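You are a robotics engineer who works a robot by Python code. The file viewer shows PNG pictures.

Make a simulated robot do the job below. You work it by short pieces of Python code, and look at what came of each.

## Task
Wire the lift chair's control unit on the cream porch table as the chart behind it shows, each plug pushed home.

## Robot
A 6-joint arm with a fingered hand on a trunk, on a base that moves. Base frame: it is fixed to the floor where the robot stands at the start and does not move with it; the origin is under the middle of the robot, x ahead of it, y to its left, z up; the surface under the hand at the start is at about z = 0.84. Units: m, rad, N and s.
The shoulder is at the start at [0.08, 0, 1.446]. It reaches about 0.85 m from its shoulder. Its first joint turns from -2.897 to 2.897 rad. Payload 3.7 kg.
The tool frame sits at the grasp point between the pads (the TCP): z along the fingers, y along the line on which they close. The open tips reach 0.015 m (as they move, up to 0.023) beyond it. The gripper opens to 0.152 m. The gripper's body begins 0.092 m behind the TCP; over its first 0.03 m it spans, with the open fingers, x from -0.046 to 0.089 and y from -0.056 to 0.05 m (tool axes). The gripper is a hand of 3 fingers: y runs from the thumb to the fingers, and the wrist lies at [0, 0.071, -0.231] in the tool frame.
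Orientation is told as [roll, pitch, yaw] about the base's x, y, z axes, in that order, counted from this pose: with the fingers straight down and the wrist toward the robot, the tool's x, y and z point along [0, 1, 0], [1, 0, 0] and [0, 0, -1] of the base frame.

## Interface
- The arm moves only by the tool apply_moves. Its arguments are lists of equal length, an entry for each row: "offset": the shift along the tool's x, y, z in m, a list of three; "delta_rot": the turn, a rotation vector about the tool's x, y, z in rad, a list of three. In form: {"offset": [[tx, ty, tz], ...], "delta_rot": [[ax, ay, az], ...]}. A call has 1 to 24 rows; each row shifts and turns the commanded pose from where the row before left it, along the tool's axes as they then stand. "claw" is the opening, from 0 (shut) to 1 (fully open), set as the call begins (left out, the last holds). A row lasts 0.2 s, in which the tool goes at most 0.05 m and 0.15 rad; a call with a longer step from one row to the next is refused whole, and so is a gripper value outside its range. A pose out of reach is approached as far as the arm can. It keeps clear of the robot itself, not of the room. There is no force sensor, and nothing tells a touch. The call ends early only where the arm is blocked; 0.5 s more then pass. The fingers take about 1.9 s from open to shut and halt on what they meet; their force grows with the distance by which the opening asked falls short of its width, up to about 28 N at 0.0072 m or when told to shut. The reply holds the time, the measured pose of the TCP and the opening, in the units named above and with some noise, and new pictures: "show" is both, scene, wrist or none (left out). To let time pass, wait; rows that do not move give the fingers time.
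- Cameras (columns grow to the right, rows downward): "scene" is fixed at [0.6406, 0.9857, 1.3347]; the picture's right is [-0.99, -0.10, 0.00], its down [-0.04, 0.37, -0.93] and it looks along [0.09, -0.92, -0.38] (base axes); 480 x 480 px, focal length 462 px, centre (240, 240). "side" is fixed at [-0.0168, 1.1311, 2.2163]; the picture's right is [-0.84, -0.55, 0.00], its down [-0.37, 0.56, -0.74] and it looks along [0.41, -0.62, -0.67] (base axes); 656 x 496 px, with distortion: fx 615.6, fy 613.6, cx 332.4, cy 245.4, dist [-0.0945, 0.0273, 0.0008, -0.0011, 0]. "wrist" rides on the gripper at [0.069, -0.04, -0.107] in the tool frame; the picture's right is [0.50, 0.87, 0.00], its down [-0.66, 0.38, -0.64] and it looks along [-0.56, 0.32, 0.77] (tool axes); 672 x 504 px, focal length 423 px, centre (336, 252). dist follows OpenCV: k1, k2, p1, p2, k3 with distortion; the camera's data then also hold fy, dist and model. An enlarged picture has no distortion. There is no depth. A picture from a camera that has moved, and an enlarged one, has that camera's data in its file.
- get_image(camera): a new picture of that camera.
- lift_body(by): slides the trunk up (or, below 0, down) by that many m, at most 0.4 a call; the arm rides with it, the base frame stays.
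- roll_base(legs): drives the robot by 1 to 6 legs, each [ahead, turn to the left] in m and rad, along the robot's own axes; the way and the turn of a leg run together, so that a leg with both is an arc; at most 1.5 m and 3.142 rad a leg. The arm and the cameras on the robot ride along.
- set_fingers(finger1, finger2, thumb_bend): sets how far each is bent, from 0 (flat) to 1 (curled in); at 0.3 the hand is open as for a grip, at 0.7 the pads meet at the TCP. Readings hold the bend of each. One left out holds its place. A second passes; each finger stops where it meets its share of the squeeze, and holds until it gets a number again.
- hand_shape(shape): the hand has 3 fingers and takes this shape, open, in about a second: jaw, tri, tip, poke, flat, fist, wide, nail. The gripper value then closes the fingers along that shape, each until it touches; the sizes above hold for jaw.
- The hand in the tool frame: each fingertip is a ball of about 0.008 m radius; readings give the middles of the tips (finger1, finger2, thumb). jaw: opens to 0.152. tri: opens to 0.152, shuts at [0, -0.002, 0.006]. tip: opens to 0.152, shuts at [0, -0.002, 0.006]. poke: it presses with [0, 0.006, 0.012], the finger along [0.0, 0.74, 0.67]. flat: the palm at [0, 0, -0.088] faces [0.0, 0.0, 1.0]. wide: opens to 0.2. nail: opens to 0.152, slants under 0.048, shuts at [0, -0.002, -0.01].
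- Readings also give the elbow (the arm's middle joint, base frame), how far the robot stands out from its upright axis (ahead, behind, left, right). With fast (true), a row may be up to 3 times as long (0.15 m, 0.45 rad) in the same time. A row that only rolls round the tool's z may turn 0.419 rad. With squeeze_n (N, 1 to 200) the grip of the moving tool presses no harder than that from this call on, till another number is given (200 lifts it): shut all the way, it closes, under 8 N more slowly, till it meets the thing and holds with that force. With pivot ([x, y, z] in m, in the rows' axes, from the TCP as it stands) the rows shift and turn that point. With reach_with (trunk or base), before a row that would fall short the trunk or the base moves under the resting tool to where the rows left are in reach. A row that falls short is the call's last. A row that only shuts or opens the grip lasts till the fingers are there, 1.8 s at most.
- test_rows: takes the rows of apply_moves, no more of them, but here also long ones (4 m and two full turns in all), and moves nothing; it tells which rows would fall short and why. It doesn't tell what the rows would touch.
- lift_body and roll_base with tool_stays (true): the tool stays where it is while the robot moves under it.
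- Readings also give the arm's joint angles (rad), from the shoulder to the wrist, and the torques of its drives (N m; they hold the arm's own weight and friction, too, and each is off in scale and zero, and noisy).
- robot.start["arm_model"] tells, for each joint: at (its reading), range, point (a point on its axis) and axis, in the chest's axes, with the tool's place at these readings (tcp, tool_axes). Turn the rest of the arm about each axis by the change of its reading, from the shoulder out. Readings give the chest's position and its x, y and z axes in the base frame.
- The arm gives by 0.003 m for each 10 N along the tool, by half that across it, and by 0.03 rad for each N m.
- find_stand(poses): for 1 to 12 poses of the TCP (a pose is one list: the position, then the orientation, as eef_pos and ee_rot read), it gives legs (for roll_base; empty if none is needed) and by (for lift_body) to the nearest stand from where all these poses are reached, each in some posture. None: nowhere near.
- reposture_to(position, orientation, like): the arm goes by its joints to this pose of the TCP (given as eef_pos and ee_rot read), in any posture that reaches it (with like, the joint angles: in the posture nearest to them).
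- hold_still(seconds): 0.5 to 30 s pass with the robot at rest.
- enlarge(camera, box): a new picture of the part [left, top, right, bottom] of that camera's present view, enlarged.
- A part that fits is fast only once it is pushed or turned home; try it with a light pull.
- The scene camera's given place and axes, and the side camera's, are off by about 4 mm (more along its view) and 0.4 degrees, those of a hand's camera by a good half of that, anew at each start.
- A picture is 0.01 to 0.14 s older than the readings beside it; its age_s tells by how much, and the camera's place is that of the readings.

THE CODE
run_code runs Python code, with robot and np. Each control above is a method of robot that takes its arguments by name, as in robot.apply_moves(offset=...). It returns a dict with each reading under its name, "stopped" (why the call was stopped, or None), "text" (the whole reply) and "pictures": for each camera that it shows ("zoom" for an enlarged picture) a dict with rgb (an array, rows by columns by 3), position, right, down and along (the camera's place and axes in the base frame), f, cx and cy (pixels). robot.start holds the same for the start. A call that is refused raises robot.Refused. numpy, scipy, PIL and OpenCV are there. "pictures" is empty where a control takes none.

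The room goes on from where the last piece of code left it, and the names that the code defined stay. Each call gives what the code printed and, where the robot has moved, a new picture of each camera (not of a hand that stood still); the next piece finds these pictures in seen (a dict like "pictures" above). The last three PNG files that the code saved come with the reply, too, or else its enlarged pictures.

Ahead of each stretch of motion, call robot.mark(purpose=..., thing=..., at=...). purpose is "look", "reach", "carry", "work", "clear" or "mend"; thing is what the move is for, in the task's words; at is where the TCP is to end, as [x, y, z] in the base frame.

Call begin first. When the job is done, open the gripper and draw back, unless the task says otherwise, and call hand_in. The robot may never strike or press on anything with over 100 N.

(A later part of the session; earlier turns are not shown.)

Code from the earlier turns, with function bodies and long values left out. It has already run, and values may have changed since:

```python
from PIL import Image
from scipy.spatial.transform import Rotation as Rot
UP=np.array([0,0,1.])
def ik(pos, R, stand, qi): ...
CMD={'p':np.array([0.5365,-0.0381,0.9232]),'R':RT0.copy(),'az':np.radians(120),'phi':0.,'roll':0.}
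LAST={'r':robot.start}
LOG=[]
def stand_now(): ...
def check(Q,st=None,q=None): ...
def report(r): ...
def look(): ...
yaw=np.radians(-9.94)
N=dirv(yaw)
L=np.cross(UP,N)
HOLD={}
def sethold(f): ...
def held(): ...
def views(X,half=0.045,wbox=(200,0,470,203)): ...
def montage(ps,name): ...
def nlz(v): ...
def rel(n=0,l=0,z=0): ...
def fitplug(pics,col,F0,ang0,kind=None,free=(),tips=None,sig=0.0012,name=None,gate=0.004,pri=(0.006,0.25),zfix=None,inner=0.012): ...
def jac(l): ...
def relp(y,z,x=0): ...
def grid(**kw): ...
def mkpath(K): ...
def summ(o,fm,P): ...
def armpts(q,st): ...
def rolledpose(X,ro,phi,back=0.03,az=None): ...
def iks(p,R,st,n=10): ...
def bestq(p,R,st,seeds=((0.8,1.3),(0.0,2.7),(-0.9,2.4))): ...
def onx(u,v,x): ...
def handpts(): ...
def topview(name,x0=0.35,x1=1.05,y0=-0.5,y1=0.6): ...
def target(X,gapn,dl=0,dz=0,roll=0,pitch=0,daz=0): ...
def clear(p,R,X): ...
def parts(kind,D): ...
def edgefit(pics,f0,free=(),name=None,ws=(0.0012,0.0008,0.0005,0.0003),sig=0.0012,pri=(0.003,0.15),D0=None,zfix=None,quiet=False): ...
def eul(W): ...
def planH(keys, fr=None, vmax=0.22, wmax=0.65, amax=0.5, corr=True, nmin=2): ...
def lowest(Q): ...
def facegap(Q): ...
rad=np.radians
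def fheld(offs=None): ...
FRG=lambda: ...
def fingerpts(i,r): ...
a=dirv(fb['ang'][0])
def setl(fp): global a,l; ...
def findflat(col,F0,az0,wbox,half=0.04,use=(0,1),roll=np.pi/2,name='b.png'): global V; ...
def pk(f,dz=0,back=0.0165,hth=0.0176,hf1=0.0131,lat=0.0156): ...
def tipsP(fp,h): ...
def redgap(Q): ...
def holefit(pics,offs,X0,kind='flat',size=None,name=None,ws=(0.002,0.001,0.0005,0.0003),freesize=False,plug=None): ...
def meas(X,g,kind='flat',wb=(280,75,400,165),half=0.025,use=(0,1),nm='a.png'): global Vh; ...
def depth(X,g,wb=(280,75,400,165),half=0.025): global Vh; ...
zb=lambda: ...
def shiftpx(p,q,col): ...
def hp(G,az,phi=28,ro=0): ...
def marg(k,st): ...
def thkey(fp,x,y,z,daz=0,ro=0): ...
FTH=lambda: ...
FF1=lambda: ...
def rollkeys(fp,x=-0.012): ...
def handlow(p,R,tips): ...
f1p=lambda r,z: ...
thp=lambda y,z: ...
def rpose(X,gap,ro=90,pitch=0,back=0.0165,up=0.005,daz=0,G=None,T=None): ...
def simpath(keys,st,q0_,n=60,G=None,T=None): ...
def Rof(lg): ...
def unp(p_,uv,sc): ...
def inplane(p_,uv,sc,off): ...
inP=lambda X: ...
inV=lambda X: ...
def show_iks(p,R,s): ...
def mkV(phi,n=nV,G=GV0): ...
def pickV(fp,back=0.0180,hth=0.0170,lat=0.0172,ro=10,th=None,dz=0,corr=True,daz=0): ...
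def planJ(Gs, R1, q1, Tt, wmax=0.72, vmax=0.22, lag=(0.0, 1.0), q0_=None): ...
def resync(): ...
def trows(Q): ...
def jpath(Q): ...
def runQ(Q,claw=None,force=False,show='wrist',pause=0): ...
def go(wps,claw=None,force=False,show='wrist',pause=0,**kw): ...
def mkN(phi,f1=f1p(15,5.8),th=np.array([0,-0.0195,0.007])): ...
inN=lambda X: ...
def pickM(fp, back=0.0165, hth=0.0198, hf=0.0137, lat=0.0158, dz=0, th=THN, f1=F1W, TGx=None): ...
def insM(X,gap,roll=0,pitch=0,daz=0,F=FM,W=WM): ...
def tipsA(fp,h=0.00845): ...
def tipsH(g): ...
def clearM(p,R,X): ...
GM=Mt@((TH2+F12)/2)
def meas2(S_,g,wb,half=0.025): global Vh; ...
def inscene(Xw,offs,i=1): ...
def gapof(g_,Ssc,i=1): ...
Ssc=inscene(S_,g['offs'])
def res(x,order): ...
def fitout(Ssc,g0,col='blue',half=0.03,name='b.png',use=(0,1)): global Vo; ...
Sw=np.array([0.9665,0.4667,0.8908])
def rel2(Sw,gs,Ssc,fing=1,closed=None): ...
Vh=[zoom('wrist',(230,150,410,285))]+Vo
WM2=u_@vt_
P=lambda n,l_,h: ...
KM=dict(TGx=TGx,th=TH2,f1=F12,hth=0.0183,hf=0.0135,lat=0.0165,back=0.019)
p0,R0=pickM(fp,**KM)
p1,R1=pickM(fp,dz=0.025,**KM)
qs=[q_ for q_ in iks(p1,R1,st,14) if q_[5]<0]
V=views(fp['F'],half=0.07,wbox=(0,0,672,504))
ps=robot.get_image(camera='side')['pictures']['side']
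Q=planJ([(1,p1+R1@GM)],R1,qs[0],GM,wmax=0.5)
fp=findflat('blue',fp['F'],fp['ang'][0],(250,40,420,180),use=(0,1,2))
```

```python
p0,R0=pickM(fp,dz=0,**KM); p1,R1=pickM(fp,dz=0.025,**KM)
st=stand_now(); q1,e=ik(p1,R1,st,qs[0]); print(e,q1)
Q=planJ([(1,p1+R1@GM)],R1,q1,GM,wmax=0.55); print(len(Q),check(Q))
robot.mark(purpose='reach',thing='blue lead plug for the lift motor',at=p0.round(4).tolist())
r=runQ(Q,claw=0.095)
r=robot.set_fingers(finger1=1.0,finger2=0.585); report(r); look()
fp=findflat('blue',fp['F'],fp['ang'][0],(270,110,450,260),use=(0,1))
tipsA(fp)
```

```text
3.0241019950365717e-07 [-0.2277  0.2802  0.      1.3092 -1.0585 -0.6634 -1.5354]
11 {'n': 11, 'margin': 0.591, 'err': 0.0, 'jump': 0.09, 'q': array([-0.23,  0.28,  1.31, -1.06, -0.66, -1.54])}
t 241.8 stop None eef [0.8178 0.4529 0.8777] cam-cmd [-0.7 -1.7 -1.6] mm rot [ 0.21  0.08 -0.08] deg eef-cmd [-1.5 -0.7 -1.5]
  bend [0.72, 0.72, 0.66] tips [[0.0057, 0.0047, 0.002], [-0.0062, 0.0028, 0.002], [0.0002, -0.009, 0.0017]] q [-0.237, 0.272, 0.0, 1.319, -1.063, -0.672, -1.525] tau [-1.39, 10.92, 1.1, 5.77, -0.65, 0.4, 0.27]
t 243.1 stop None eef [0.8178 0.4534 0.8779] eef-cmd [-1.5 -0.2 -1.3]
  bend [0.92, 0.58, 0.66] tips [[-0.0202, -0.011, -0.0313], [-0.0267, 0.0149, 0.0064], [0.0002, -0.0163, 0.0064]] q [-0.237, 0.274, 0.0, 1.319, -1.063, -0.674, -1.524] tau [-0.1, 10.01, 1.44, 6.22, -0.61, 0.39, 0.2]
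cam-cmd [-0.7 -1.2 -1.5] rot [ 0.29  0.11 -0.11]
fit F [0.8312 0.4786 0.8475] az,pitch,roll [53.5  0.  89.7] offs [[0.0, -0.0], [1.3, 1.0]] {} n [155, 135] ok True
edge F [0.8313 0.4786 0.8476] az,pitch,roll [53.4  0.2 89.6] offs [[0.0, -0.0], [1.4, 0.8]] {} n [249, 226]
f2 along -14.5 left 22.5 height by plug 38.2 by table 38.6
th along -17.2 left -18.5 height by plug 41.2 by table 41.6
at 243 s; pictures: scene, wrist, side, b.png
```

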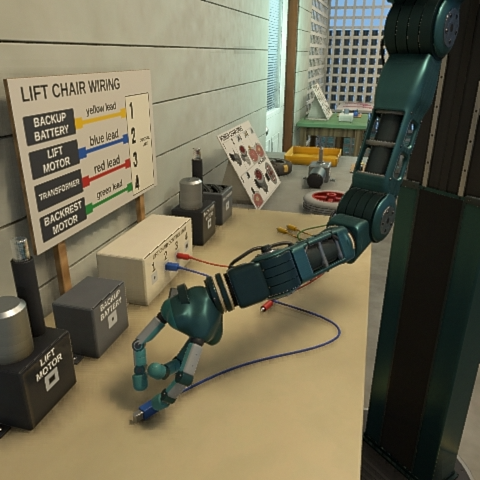

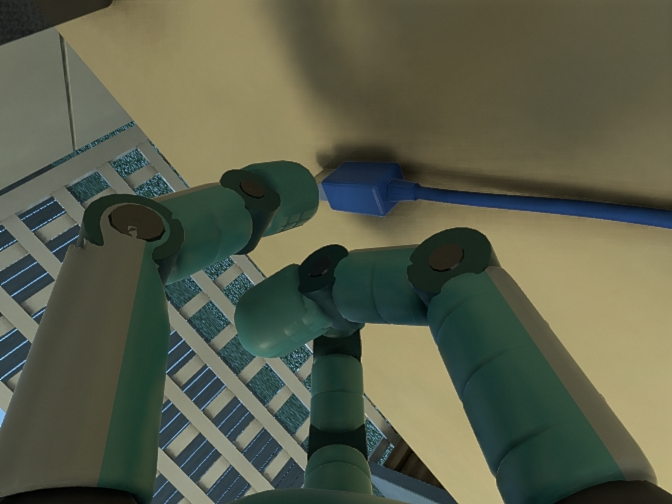

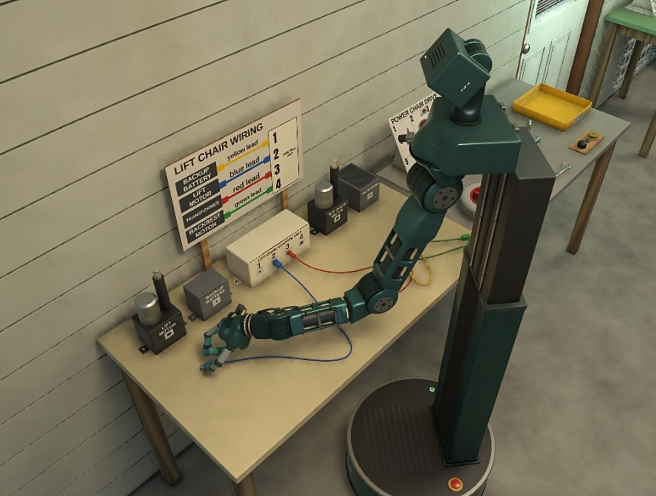

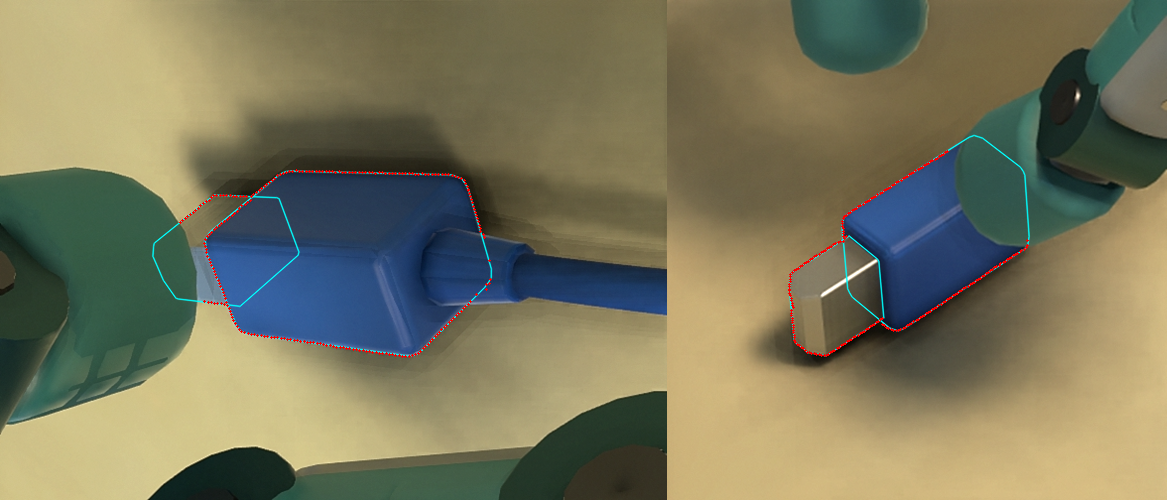

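```python
setl(fp)
r=go([relp(0.2,-22.6,-1.8)],vmax=0.08)
fp2=findflat('blue',fp['F'],fp['ang'][0],(270,150,450,290),use=(0,1))
tipsA(fp2); tipsA(fp)
```

```text
t 244.0 stop None eef [0.817  0.451  0.8562] cam-cmd [ 0.5 -2.2 -0.9] mm rot [ 0.25  0.09 -0.08] deg eef-cmd [-1.1 -1.3 -0.4]
  bend [1.0, 0.58, 0.67] tips [[-0.0182, -0.011, -0.0469], [-0.0267, 0.0149, 0.0064], [0.0002, -0.0163, 0.0064]] q [-0.237, 0.279, 0.0, 1.225, -1.166, -0.635, -1.395] tau [-1.04, 10.77, 1.53, 6.27, -0.61, 0.39, 0.18]
fit F [0.8322 0.4781 0.8475] az,pitch,roll [53.4  0.2 90.2] offs [[0.0, -0.0], [0.4, 0.7]] {} n [161, 186] ok True
edge F [0.8323 0.4775 0.848 ] az,pitch,roll [53.3  0.1 90.2] offs [[0.0, -0.0], [0.7, -0.3]] {} n [162, 241]
f2 along -16.2 left 22.5 height by plug 15.7 by table 16.5
th along -18.8 left -18.5 height by plug 18.7 by table 19.6
f2 along -16.5 left 21.1 height by plug 16.1 by table 16.5
th along -19.1 left -19.9 height by plug 19.1 by table 19.6
at 244 s; pictures: scene, wrist, side, b.png
```

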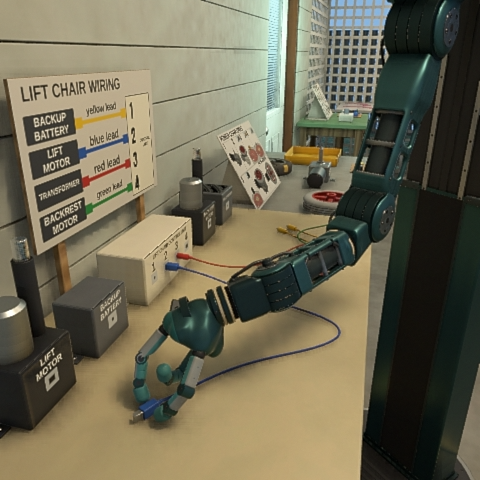

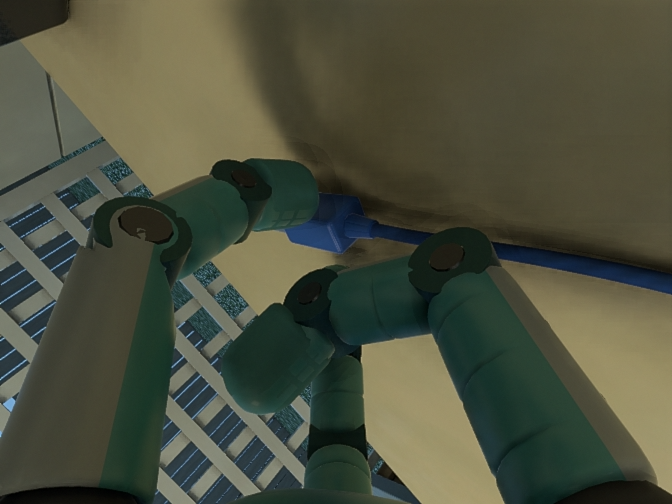

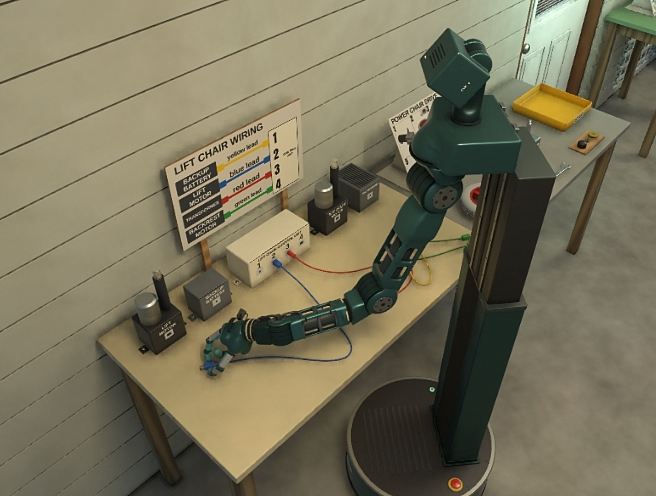

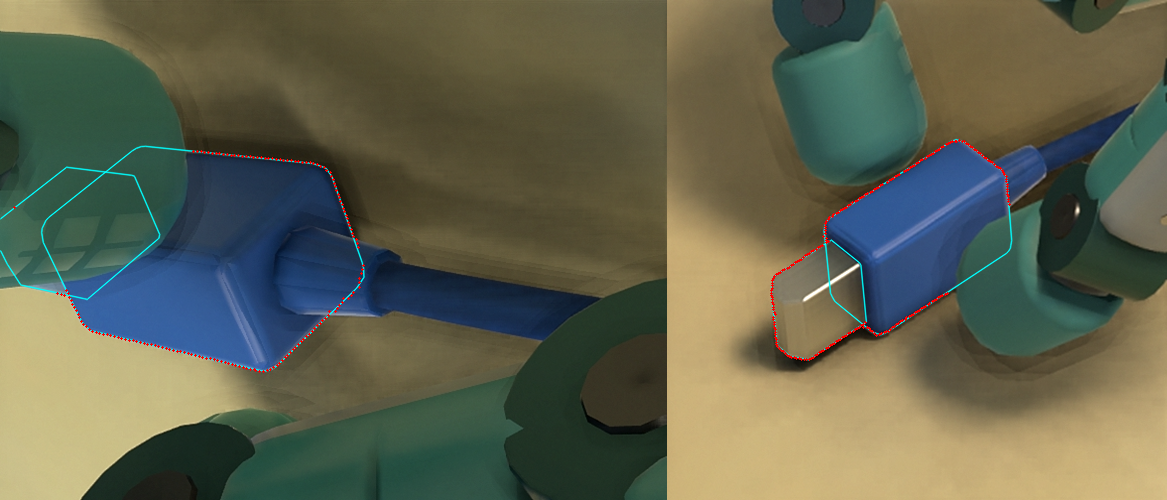

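```python
r=robot.set_fingers(finger2=0.73); report(r); look()
V=views(fp['F']-0.012*a,half=0.04,wbox=(270,150,450,290)); montage(V,'a.png')
Fg=LAST['p']+LAST['R']@np.array([-0.0142,-0.0057,0.0205]); Wg=LAST['R']@WM2; print(Fg,np.degrees(eul(Wg)))
f=fitplug(V[:2],'blue',Fg,eul(Wg),pri=(0.006,np.array([0.2,0.15,0.2])),gate=0.005,inner=0.006)
g=edgefit(V[:2],f,name='b.png'); tipsH(g)
```

```text
t 245.3 stop None eef [0.8166 0.4512 0.8569] eef-cmd [-1.5 -1.1  0.3]
  bend [1.0, 0.69, 0.35] tips [[-0.0195, -0.0111, -0.0468], [-0.0091, 0.0056, 0.0062], [-0.0002, -0.0203, 0.0075]] q [-0.237, 0.278, 0.0, 1.229, -1.164, -0.634, -1.395] tau [0.52, 8.61, 1.39, 5.12, -0.6, 0.07, 0.05]
cam-cmd [ 0.8 -1.5  0.2] rot [ 0.37  0.09 -0.06]
[0.8311 0.4722 0.8498] [75.9067  0.5177 81.6394]
fit F [0.833  0.4755 0.8492] az,pitch,roll [71.2  1.  88.3] offs [[0.0, -0.0], [0.0, -1.0]] {} n [172, 216] ok True
edge F [0.8332 0.4768 0.8482] az,pitch,roll [71.4  0.1 88.1] offs [[-0.0, 0.0], [-0.3, 0.4]] {} n [147, 182]
f2 [-19.5   5.6 -12. ] over table 14.6
th [-20.6  12.   14.6] over table 21.9
at 245 s; pictures: scene, wrist, side, a.png, b.png
```

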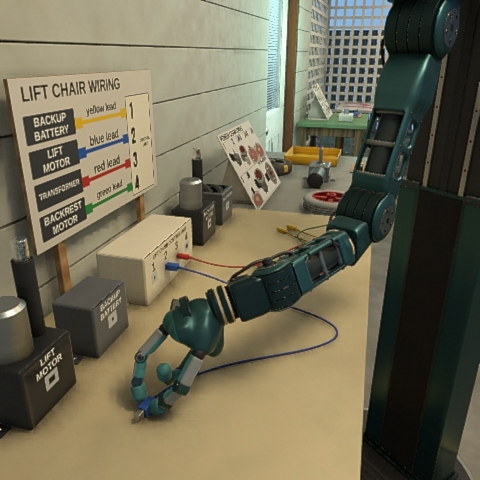

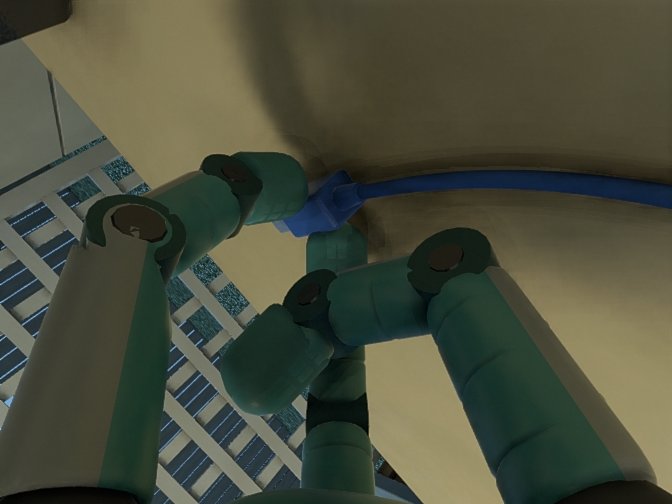

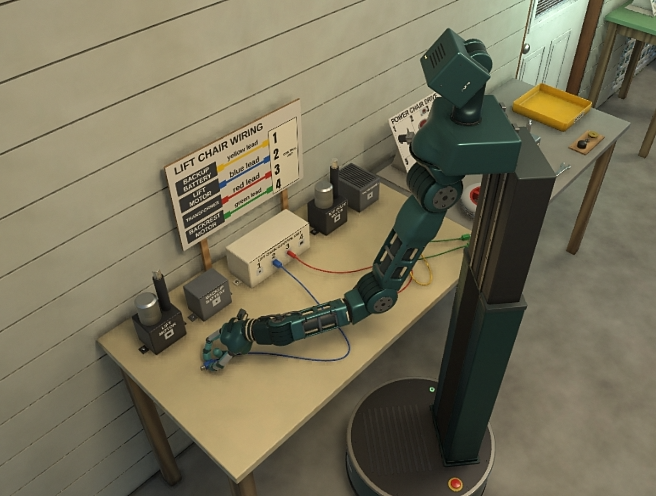

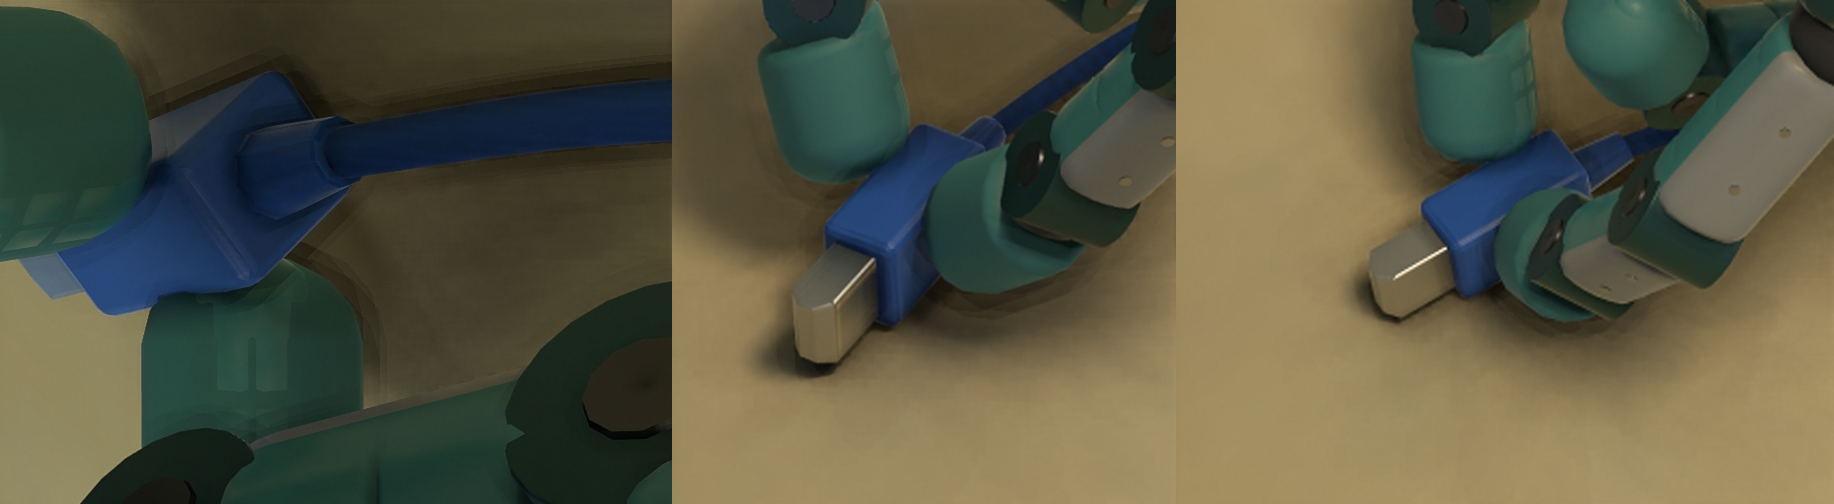

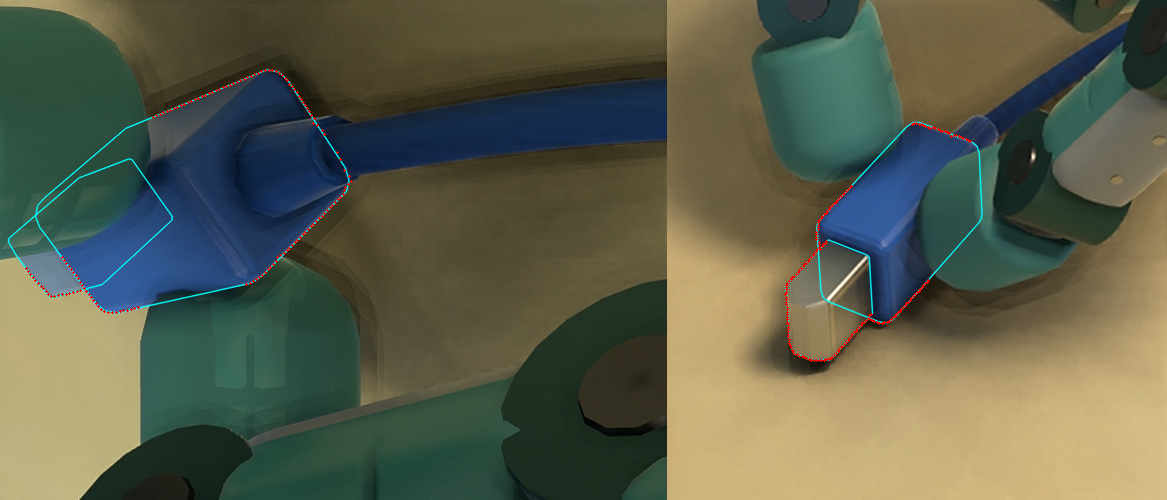

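```python
sethold(g); print(HOLD['F'],np.degrees(Rot.from_matrix(WM2.T@HOLD['W']).as_rotvec()))
for t in ([-0.0091, 0.0056, 0.0062], [-0.0002, -0.0203, 0.0075]): print((WM2.T@(np.array(t)-np.array([-0.0142,-0.0057,0.0205]))*1000).round(1))
for lg in LOG[-45:]:
    print(round(lg['t'],1),lg['bend'],lg['fingertips'][1:],np.round(lg['eef_pos'],4))
```

```text
[-0.0172 -0.0064  0.0248] [ 6.4194 -4.4651 -0.8462]
[-13.5   5.4 -12.1]
[-16.7   8.9  14.9]
171.2 [0.66, 0.66, 0.65] [[-0.0138, 0.0079, 0.0056], [-0.0005, -0.0174, 0.0053]] [0.676  0.3256 0.8877]
172.5 [0.61, 0.92, 0.65] [[0.0192, -0.0115, -0.0299], [-0.0005, -0.0174, 0.0053]] [0.6761 0.3256 0.888 ]
173.6 [0.61, 1.0, 0.36] [[0.0195, -0.0114, -0.0469], [-0.0007, -0.0174, 0.0055]] [0.6727 0.3312 0.8679]
174.4 [0.61, 1.0, 0.35] [[0.0195, -0.0114, -0.0469], [-0.0007, -0.0174, 0.0055]] [0.6745 0.3312 0.8642]
175.6 [0.74, 1.0, 0.34] [[0.0195, -0.0114, -0.0469], [-0.0001, -0.0263, 0.0093]] [0.6744 0.3311 0.8646]
177.6 [0.73, 1.0, 0.35] [[0.0195, -0.0114, -0.0469], [0.0001, -0.0182, 0.0066]] [0.6786 0.3317 0.9007]
178.6 [0.6, 1.0, 0.35] [[0.0195, -0.0114, -0.0469], [0.0001, -0.0182, 0.0066]] [0.6788 0.3317 0.9005]
183.4 [0.59, 1.0, 0.35] [[0.0195, -0.0114, -0.0469], [0.0001, -0.0182, 0.0066]] [0.6469 0.3303 0.8798]
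187.9 [0.66, 0.65, 0.65] [[-0.0151, 0.0086, 0.0062], [0.0001, -0.0182, 0.0066]] [0.6733 0.3656 0.9557]
189.1 [0.9, 0.6, 0.65] [[-0.0242, 0.0132, 0.0061], [0.0001, -0.0182, 0.0066]] [0.673  0.3658 0.9558]
192.3 [1.0, 0.6, 0.36] [[-0.0242, 0.0132, 0.0061], [0.0001, -0.0182, 0.0066]] [0.6454 0.3316 0.8806]
193.3 [1.0, 0.6, 0.36] [[-0.0242, 0.0132, 0.0061], [0.0001, -0.0182, 0.0066]] [0.6448 0.3318 0.8555]
194.6 [1.0, 0.71, 0.35] [[-0.0054, 0.0024, 0.0041], [-0.0002, -0.0238, 0.0079]] [0.6446 0.3323 0.8563]
195.9 [1.0, 0.73, 0.34] [[-0.0018, 0.0008, 0.0018], [0.0003, -0.0263, 0.0089]] [0.6445 0.3319 0.856 ]
200.8 [1.0, 0.81, 0.36] [[0.0115, -0.0072, -0.0086], [-0.0001, -0.0256, 0.009]] [0.9111 0.4642 0.9044]
204.0 [1.0, 0.82, 0.37] [[0.0118, -0.0078, -0.0104], [0.0001, -0.023, 0.0095]] [0.7639 0.4198 0.8566]
205.3 [1.0, 0.62, 0.34] [[-0.0203, 0.0108, 0.0078], [0.0001, -0.023, 0.0095]] [0.7631 0.4196 0.8568]
206.2 [1.0, 0.62, 0.34] [[-0.02, 0.0113, 0.0059], [0.0001, -0.023, 0.0095]] [0.7628 0.4187 0.8859]
209.3 [0.67, 0.66, 0.67] [[-0.0128, 0.0074, 0.0059], [0.0001, -0.0146, 0.0057]] [0.7682 0.4033 0.8783]
210.6 [0.91, 0.58, 0.67] [[-0.0272, 0.0156, 0.0056], [0.0001, -0.0146, 0.0057]] [0.7682 0.4032 0.8779]
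211.6 [1.0, 0.58, 0.68] [[-0.0272, 0.0156, 0.0056], [0.0001, -0.0146, 0.0057]] [0.7692 0.404  0.8553]
212.8 [1.0, 0.68, 0.34] [[-0.0095, 0.0053, 0.0071], [0.0004, -0.0199, 0.008]] [0.7689 0.4042 0.8557]
216.7 [1.0, 0.68, 0.34] [[-0.0095, 0.0053, 0.0071], [0.0004, -0.0199, 0.008]] [0.9169 0.4639 0.8995]
217.6 [1.0, 0.68, 0.34] [[-0.0095, 0.0053, 0.0071], [0.0004, -0.0199, 0.008]] [0.9267 0.465  0.8978]
218.9 [1.0, 0.7, 0.34] [[-0.007, 0.0035, 0.0068], [-0.0005, -0.0208, 0.0086]] [0.9356 0.4632 0.8994]
219.7 [1.0, 0.71, 0.34] [[-0.0061, 0.0045, 0.0048], [0.0009, -0.0199, 0.008]] [0.9433 0.4614 0.8998]
220.4 [1.0, 0.71, 0.34] [[-0.0057, 0.0028, 0.0056], [-0.0003, -0.0198, 0.0077]] [0.9433 0.4636 0.8987]
221.2 [1.0, 0.7, 0.34] [[-0.007, 0.0042, 0.0065], [-0.0003, -0.0198, 0.0077]] [0.9423 0.4639 0.899 ]
221.9 [1.0, 0.69, 0.34] [[-0.0076, 0.0046, 0.0072], [-0.0003, -0.0198, 0.0077]] [0.9404 0.4662 0.8993]
223.3 [1.0, 0.67, 0.34] [[-0.0105, 0.007, 0.0073], [0.0005, -0.02, 0.0075]] [0.9389 0.4662 0.8988]
224.5 [1.0, 0.66, 0.34] [[-0.0134, 0.0079, 0.0067], [0.0005, -0.02, 0.0075]] [0.9185 0.4705 0.8996]
225.4 [1.0, 0.63, 0.34] [[-0.0191, 0.0114, 0.0061], [0.0005, -0.02, 0.0075]] [0.9193 0.4704 0.9001]
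226.7 [1.0, 0.63, 0.34] [[-0.0191, 0.0114, 0.0061], [0.0003, -0.0195, 0.0081]] [0.913  0.4695 0.8996]
227.8 [1.0, 0.63, 0.34] [[-0.0191, 0.0114, 0.0061], [-0.0005, -0.0191, 0.0079]] [0.9252 0.4667 0.8989]
229.1 [1.0, 0.72, 0.33] [[-0.0028, 0.0019, 0.0046], [-0.0001, -0.0251, 0.0094]] [0.924  0.4681 0.9001]
230.1 [1.0, 0.74, 0.33] [[0.0001, 0.0001, 0.0034], [0.0008, -0.0265, 0.0104]] [0.9271 0.4752 0.9006]
231.1 [1.0, 0.74, 0.33] [[0.0012, -0.0013, 0.0019], [0.0008, -0.0265, 0.0104]] [0.9307 0.4757 0.9038]
233.5 [1.0, 0.68, 0.33] [[-0.0107, 0.0059, 0.0059], [0.0008, -0.0265, 0.0104]] [0.9327 0.4756 0.9056]
234.5 [1.0, 0.68, 0.33] [[-0.0098, 0.0065, 0.0062], [0.0008, -0.0265, 0.0104]] [0.9356 0.472  0.9015]
238.0 [1.0, 0.68, 0.33] [[-0.0111, 0.0059, 0.0063], [0.0008, -0.0265, 0.0104]] [0.8055 0.4663 0.8647]
239.1 [1.0, 0.67, 0.33] [[-0.0123, 0.0066, 0.0061], [0.0008, -0.0265, 0.0104]] [0.8057 0.4667 0.8944]
241.8 [0.72, 0.72, 0.66] [[-0.0062, 0.0028, 0.002], [0.0002, -0.009, 0.0017]] [0.8178 0.4529 0.8777]
243.1 [0.92, 0.58, 0.66] [[-0.0267, 0.0149, 0.0064], [0.0002, -0.0163, 0.0064]] [0.8178 0.4534 0.8779]
244.0 [1.0, 0.58, 0.67] [[-0.0267, 0.0149, 0.0064], [0.0002, -0.0163, 0.0064]] [0.817  0.451  0.8562]
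245.3 [1.0, 0.69, 0.35] [[-0.0091, 0.0056, 0.0062], [-0.0002, -0.0203, 0.0075]] [0.8166 0.4512 0.8569]
at 245 s; pictures: none, as the robot has not moved
```

```python
topview('a.png')
for ro in (177,180):
  for pi_ in (0,-3):
    p,R=insM(Sw,0.0,roll=ro,pitch=pi_,F=HOLD['F'],W=HOLD['W']); p=p+0.005*N
    print(ro,pi_,clearM(p,R,Sw),show_iks(p,R,st)[:2])
```

```text
177 0 knuckle/palm 14.1 cam 4.7 wrist 132.5 hand-face 36.8 [([-0.03, 0.55, 0.88, -0.37, -0.83, -0.15], 0.84), ([-0.03, 0.55, 0.88, 2.77, 0.83, 2.99], 0.01)]
177 -3 knuckle/palm 17.3 cam 13.3 wrist 142.2 hand-face 38.1 [([-0.02, 0.56, 0.9, -0.3, -0.88, -0.2], 0.86), ([-0.02, 0.56, 0.9, 2.84, 0.88, 2.94], 0.02)]
180 0 knuckle/palm 10.8 cam -0.1 wrist 124.4 hand-face 36.8 [([-0.03, 0.53, 0.87, -0.34, -0.76, -0.14], 0.84), ([-0.03, 0.53, 0.87, 2.8, 0.76, 3.0], 0.0)]
180 -3 knuckle/palm 14.0 cam 8.5 wrist 134.1 hand-face 38.2 [([-0.01, 0.54, 0.9, -0.27, -0.82, -0.19], 0.86)]
at 245 s; pictures: a.png
```

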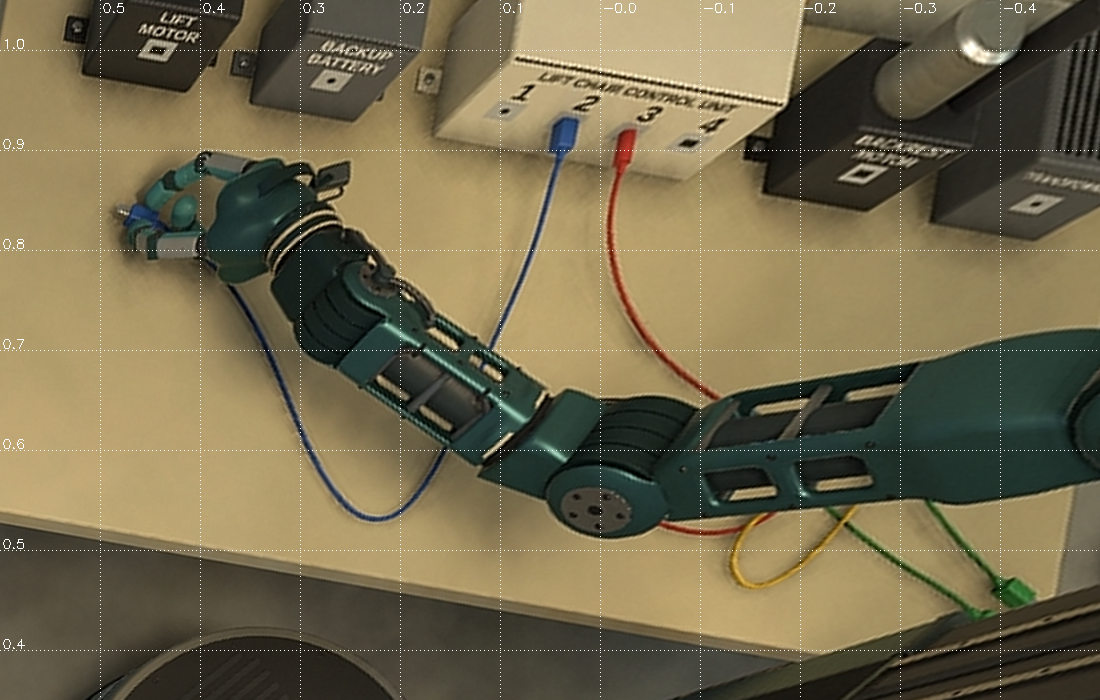

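```python
T0=g['tip'].copy(); an0=g['ang'].copy()
Xa=Sw-0.012*N+0.005*UP
robot.mark(purpose='carry',thing='blue lead plug to the lift motor socket',at=insM(Xa,0,roll=177,pitch=-3,F=HOLD['F'],W=HOLD['W'])[0].round(4).tolist())
Q=planH([(T0+[0.002,0.004,0.035],an0[0]-rad(4),0,an0[2]+rad(3))],corr=False,vmax=0.1)
r=runQ(Q)
V=views(held()[0]-0.012*a,half=0.04,wbox=(260,140,440,280))
g=edgefit(V[:2],fheld(g['offs']),ws=(0.002,0.0012,0.0006,0.0003),sig=0.003,name='b.png'); tipsH(g)
```

```text
t 246.4 stop None eef [0.8166 0.4547 0.8901] cam-cmd [-1.1 -2.1 -0.7] mm rot [ 0.04  0.46 -0.16] deg eef-cmd [-2.1 -1.3 -2. ]
  bend [1.0, 0.69, 0.35] tips [[-0.0195, -0.0111, -0.0468], [-0.0091, 0.0056, 0.0062], [-0.0001, -0.0187, 0.0068]] q [-0.253, 0.298, 0.0, 1.358, -0.986, -0.794, -1.559] tau [-0.93, 11.16, 0.59, 6.12, -0.71, 0.34, 0.19]
edge F [0.8334 0.4798 0.8817] az,pitch,roll [66.6  0.9 91.3] offs [[0.0, -0.0], [0.7, 0.9]] {} n [141, 172]
f2 [-20.3   6.7 -11.6] over table 49.6
th [-21.9  12.8  13.5] over table 55.2
at 246 s; pictures: scene, wrist, side, b.png
```

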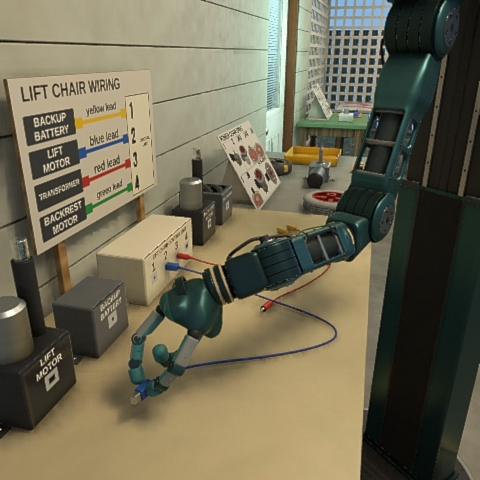

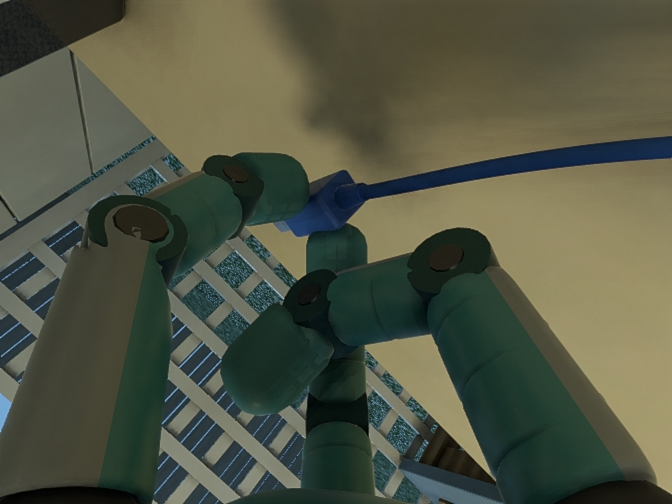

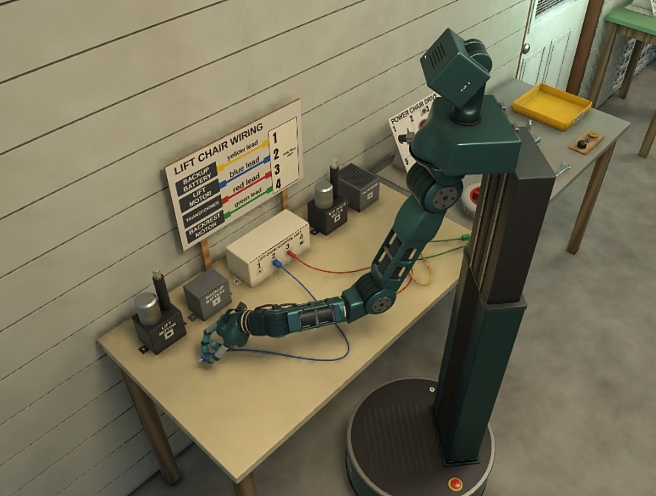

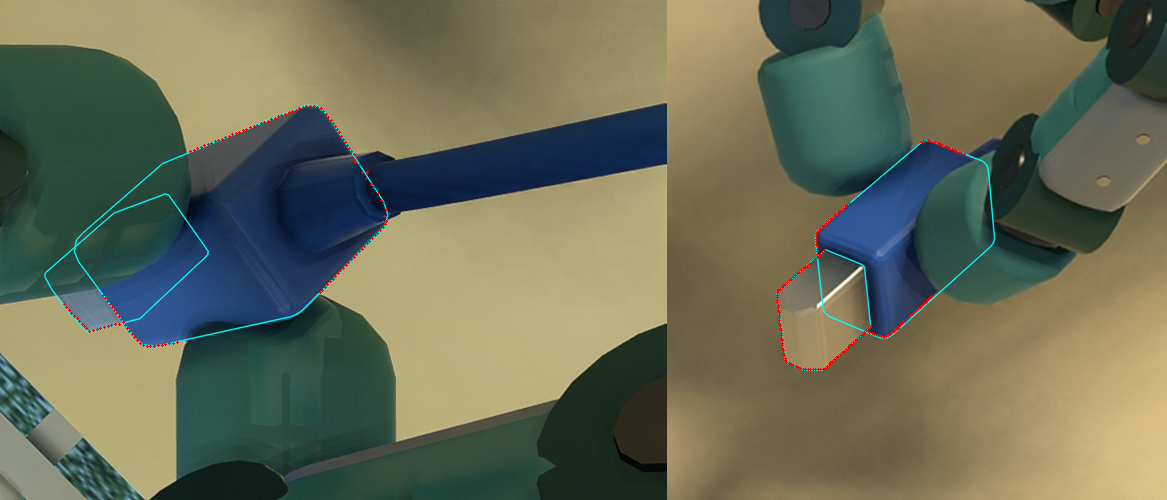

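```python
keys=[(np.array([0.872,0.522,0.922]),rad(15),rad(-3),rad(135)),(Xa-0.022*N+0.010*L+0.008*UP,yaw-rad(4),rad(-3),rad(174)),(Xa,yaw,rad(-3),rad(177))]
Q=planH(keys,corr=False,wmax=0.55)
print(len(Q),check(Q)); print((lowest(Q)*1000).round(0)); print((facegap(Q)*1000).round(0)); print(jpath(Q)[::3].round(2)); print(trows(Q)['text'][:100])
```

```text
23 {'n': 23, 'margin': 0.517, 'err': 0.0, 'jump': 0.12, 'q': array([-0.05,  0.5 ,  1.01, -0.3 , -0.95, -0.19])}
[ 94.  97. 101. 104. 106. 108. 109. 109. 108. 107. 104. 101.  96.  90.
  84.  77.  70.  62.  54.  45.  31.  20.  18.]
[103. 104. 107. 107. 107. 108. 108. 108. 108. 109. 110. 111. 111. 112.
 111. 110. 109. 106. 102.  95.  81.  61.  56.]
[[-0.25  0.31  1.34 -0.98 -0.81 -1.55]
 [-0.3   0.44  1.28 -0.93 -1.1  -1.43]
 [-0.31  0.56  1.17 -0.84 -1.32 -1.25]
 [-0.29  0.64  1.1  -0.73 -1.45 -1.02]
 [-0.26  0.66  1.07 -0.61 -1.49 -0.76]
 [-0.23  0.62  1.09 -0.5  -1.44 -0.49]
 [-0.19  0.56  1.1  -0.43 -1.29 -0.21]
 [-0.07  0.51  1.02 -0.33 -0.97 -0.14]]
every row is in reach
fingertips at the last pose, as now bent (base frame): [[0.894, 0.419, 0.915],
at 246 s; pictures: scene, wrist, side
```

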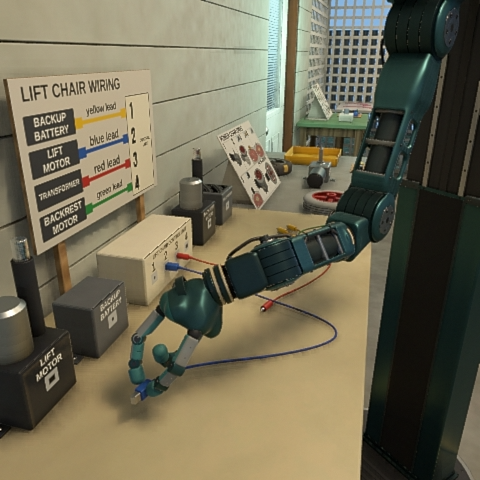

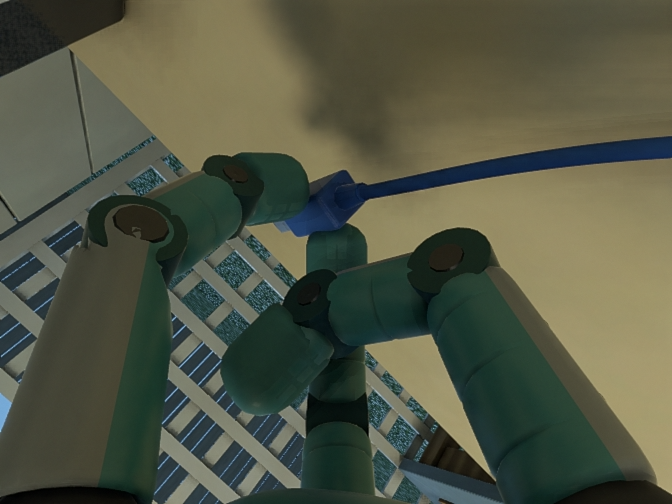

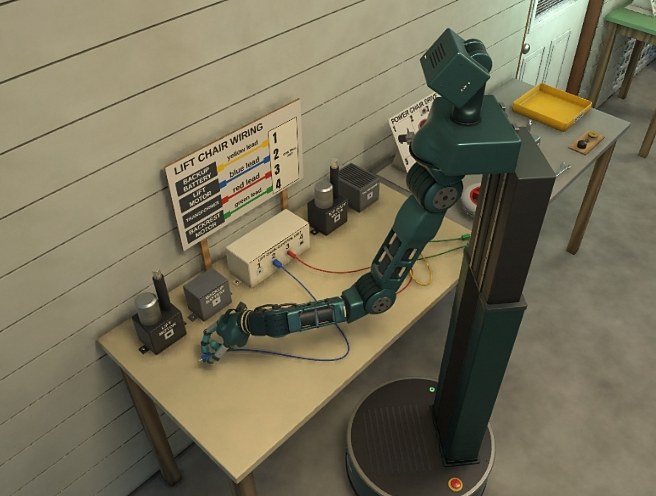

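```python
Xa=Sw-0.007*N+0.001*UP
keys=[(np.array([0.872,0.522,0.922]),rad(15),rad(-3),rad(135)),(Xa-0.022*N+0.010*L+0.008*UP,yaw-rad(3),rad(-3),rad(174)),(Xa,yaw,rad(-2.5),rad(177))]
Q=planH(keys,corr=False,wmax=0.52); print(len(Q),lowest(Q).min())
r=runQ(Q)
g,S=meas(Sw,g,wb=(230,150,400,278),use=(0,1,2)); tipsH(g)
```

```text
23 0.012886279245302168
t 251.5 stop None eef [0.9145 0.4656 0.8971] cam-cmd [-1.8 -0.9 -2.9] mm rot [ 0.14  0.34 -0.2 ] deg eef-cmd [-2.4 -1.2 -2. ]
  bend [1.0, 0.69, 0.35] tips [[-0.0195, -0.0111, -0.0468], [-0.0091, 0.0056, 0.0062], [0.0005, -0.0188, 0.0082]] q [-0.052, 0.511, 0.0, 0.977, -0.311, -0.92, -0.175] tau [-1.25, 14.61, 1.09, 6.31, -0.38, 0.61, 0.21]
edge F [0.9446 0.4702 0.8893] az,pitch,roll [ -8.7  -2.9 177.5] offs [[0.0, 0.0], [0.9, 0.3], [-0.3, -0.8]] {} n [138, 93, 181]
hole [0.9654 0.4661 0.8909] size [13.02  8.98] n [22, 20, 56]
hole - tip [ 8.14 -0.75  2.3 ]
f2 [-19.1   6.  -12.1] over table 63.8
th [-20.8  11.   13.7] over table 38.5
at 251 s; pictures: scene, wrist, side, b.png, a.png
```

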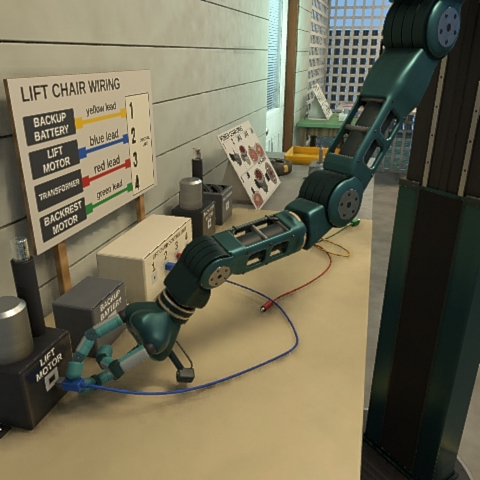

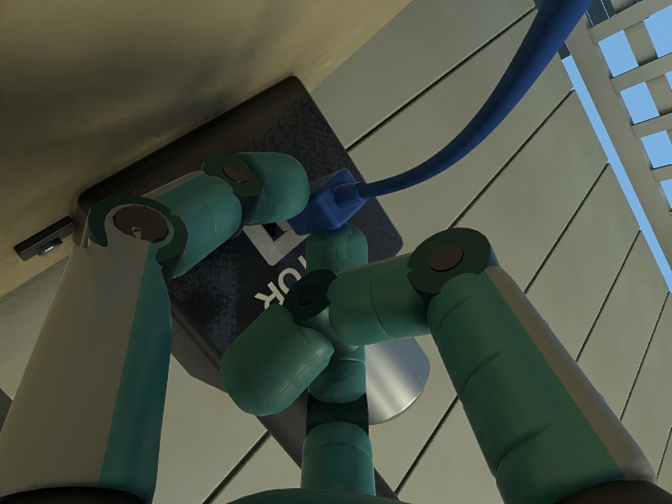

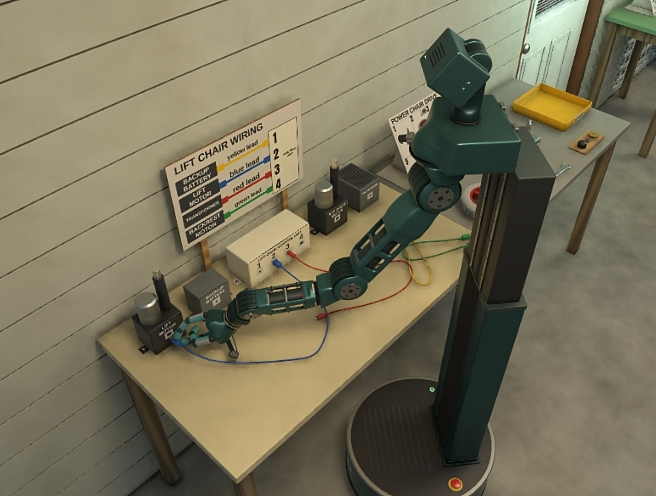

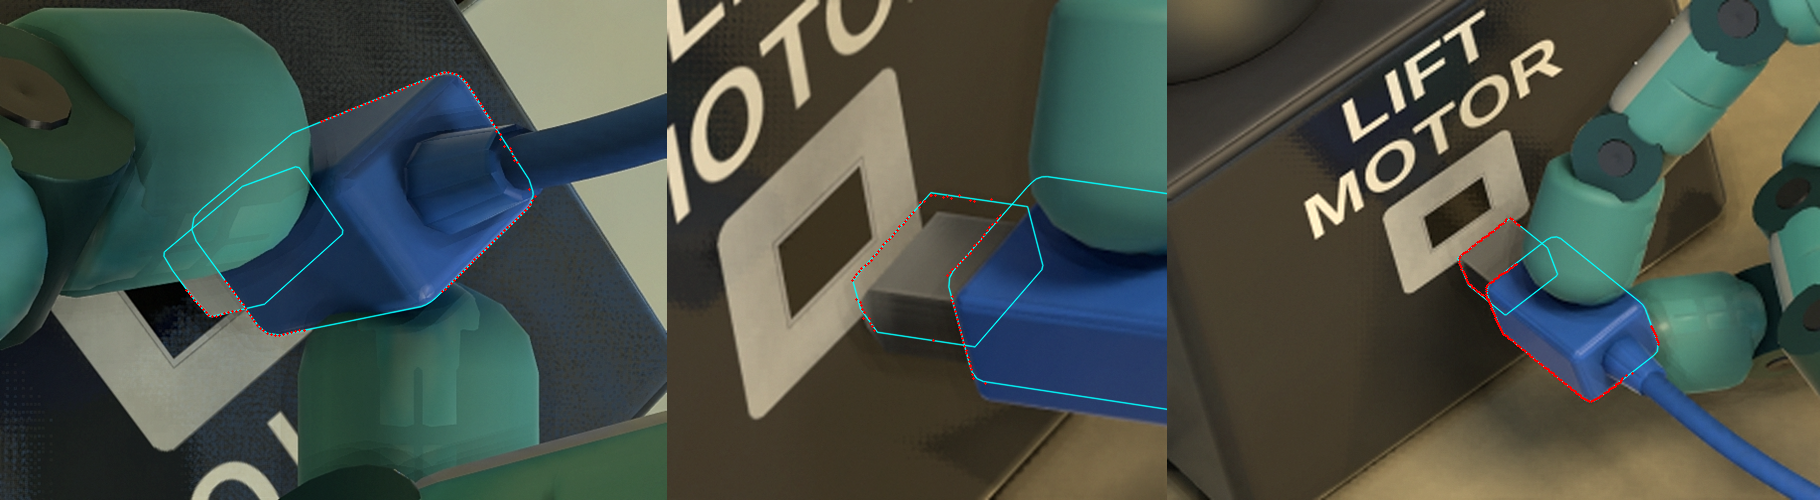

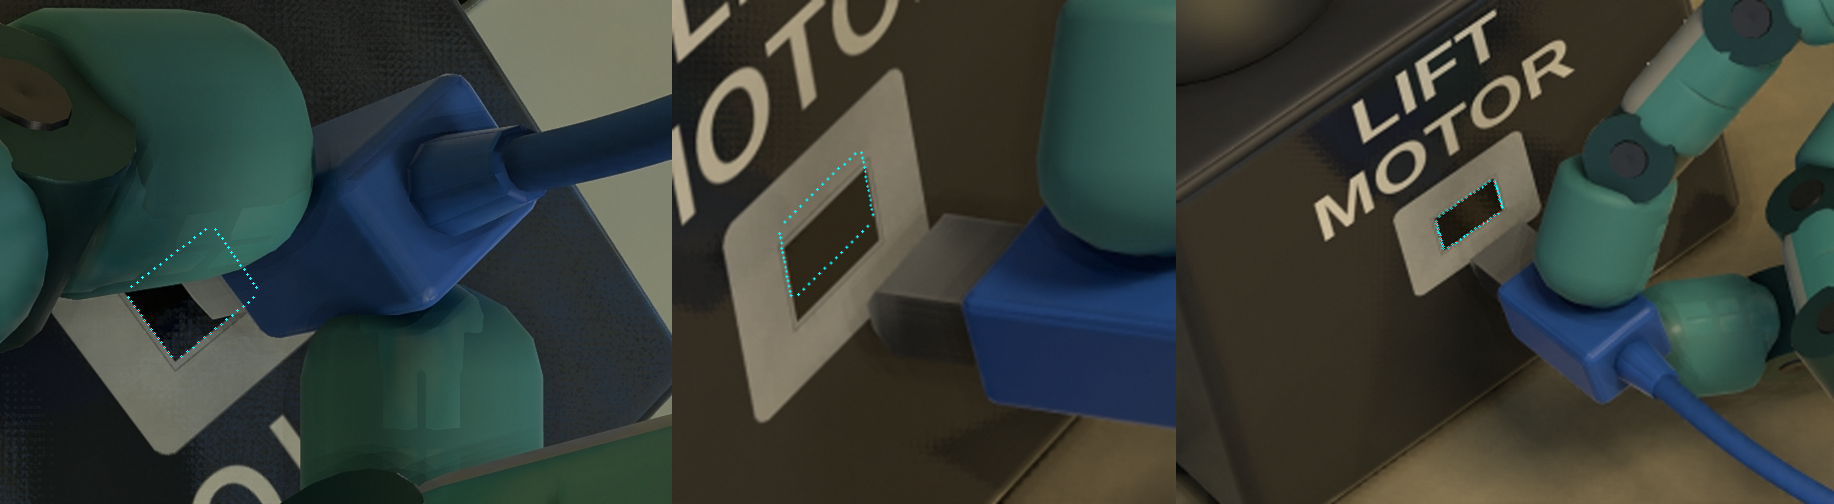

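```python
o=g['offs'].copy(); o[1,:2]=[0.0012,-0.0019]
g1=dict(g); g1['offs']=o
g=edgefit(Vh,g1,ws=(0.001,0.0006,0.0003),sig=0.003,name='b.png')
S=holefit(Vh,g['offs'],S,size=(0.00653,0.00457),plug=g,name='a.png'); print(nlz(S-g['tip']).round(2)); tipsH(g); print(inscene(S,g['offs']),Ssc)
```

```text
edge F [0.9448 0.4703 0.8893] az,pitch,roll [ -8.8  -2.9 177.3] offs [[0.0, -0.0], [0.0, -1.6], [-0.5, -0.9]] {} n [134, 177, 180]
hole [0.9657 0.4662 0.8908] size [12.97  9.02] n [23, 56, 56]
[ 8.25 -0.68  2.22]
f2 [-19.3   6.2 -12. ] over table 63.8
th [-21.   11.1  13.8] over table 38.5
[0.9656 0.4668 0.8893] [0.9657 0.4667 0.8892]
at 251 s; pictures: b.png, a.png
```

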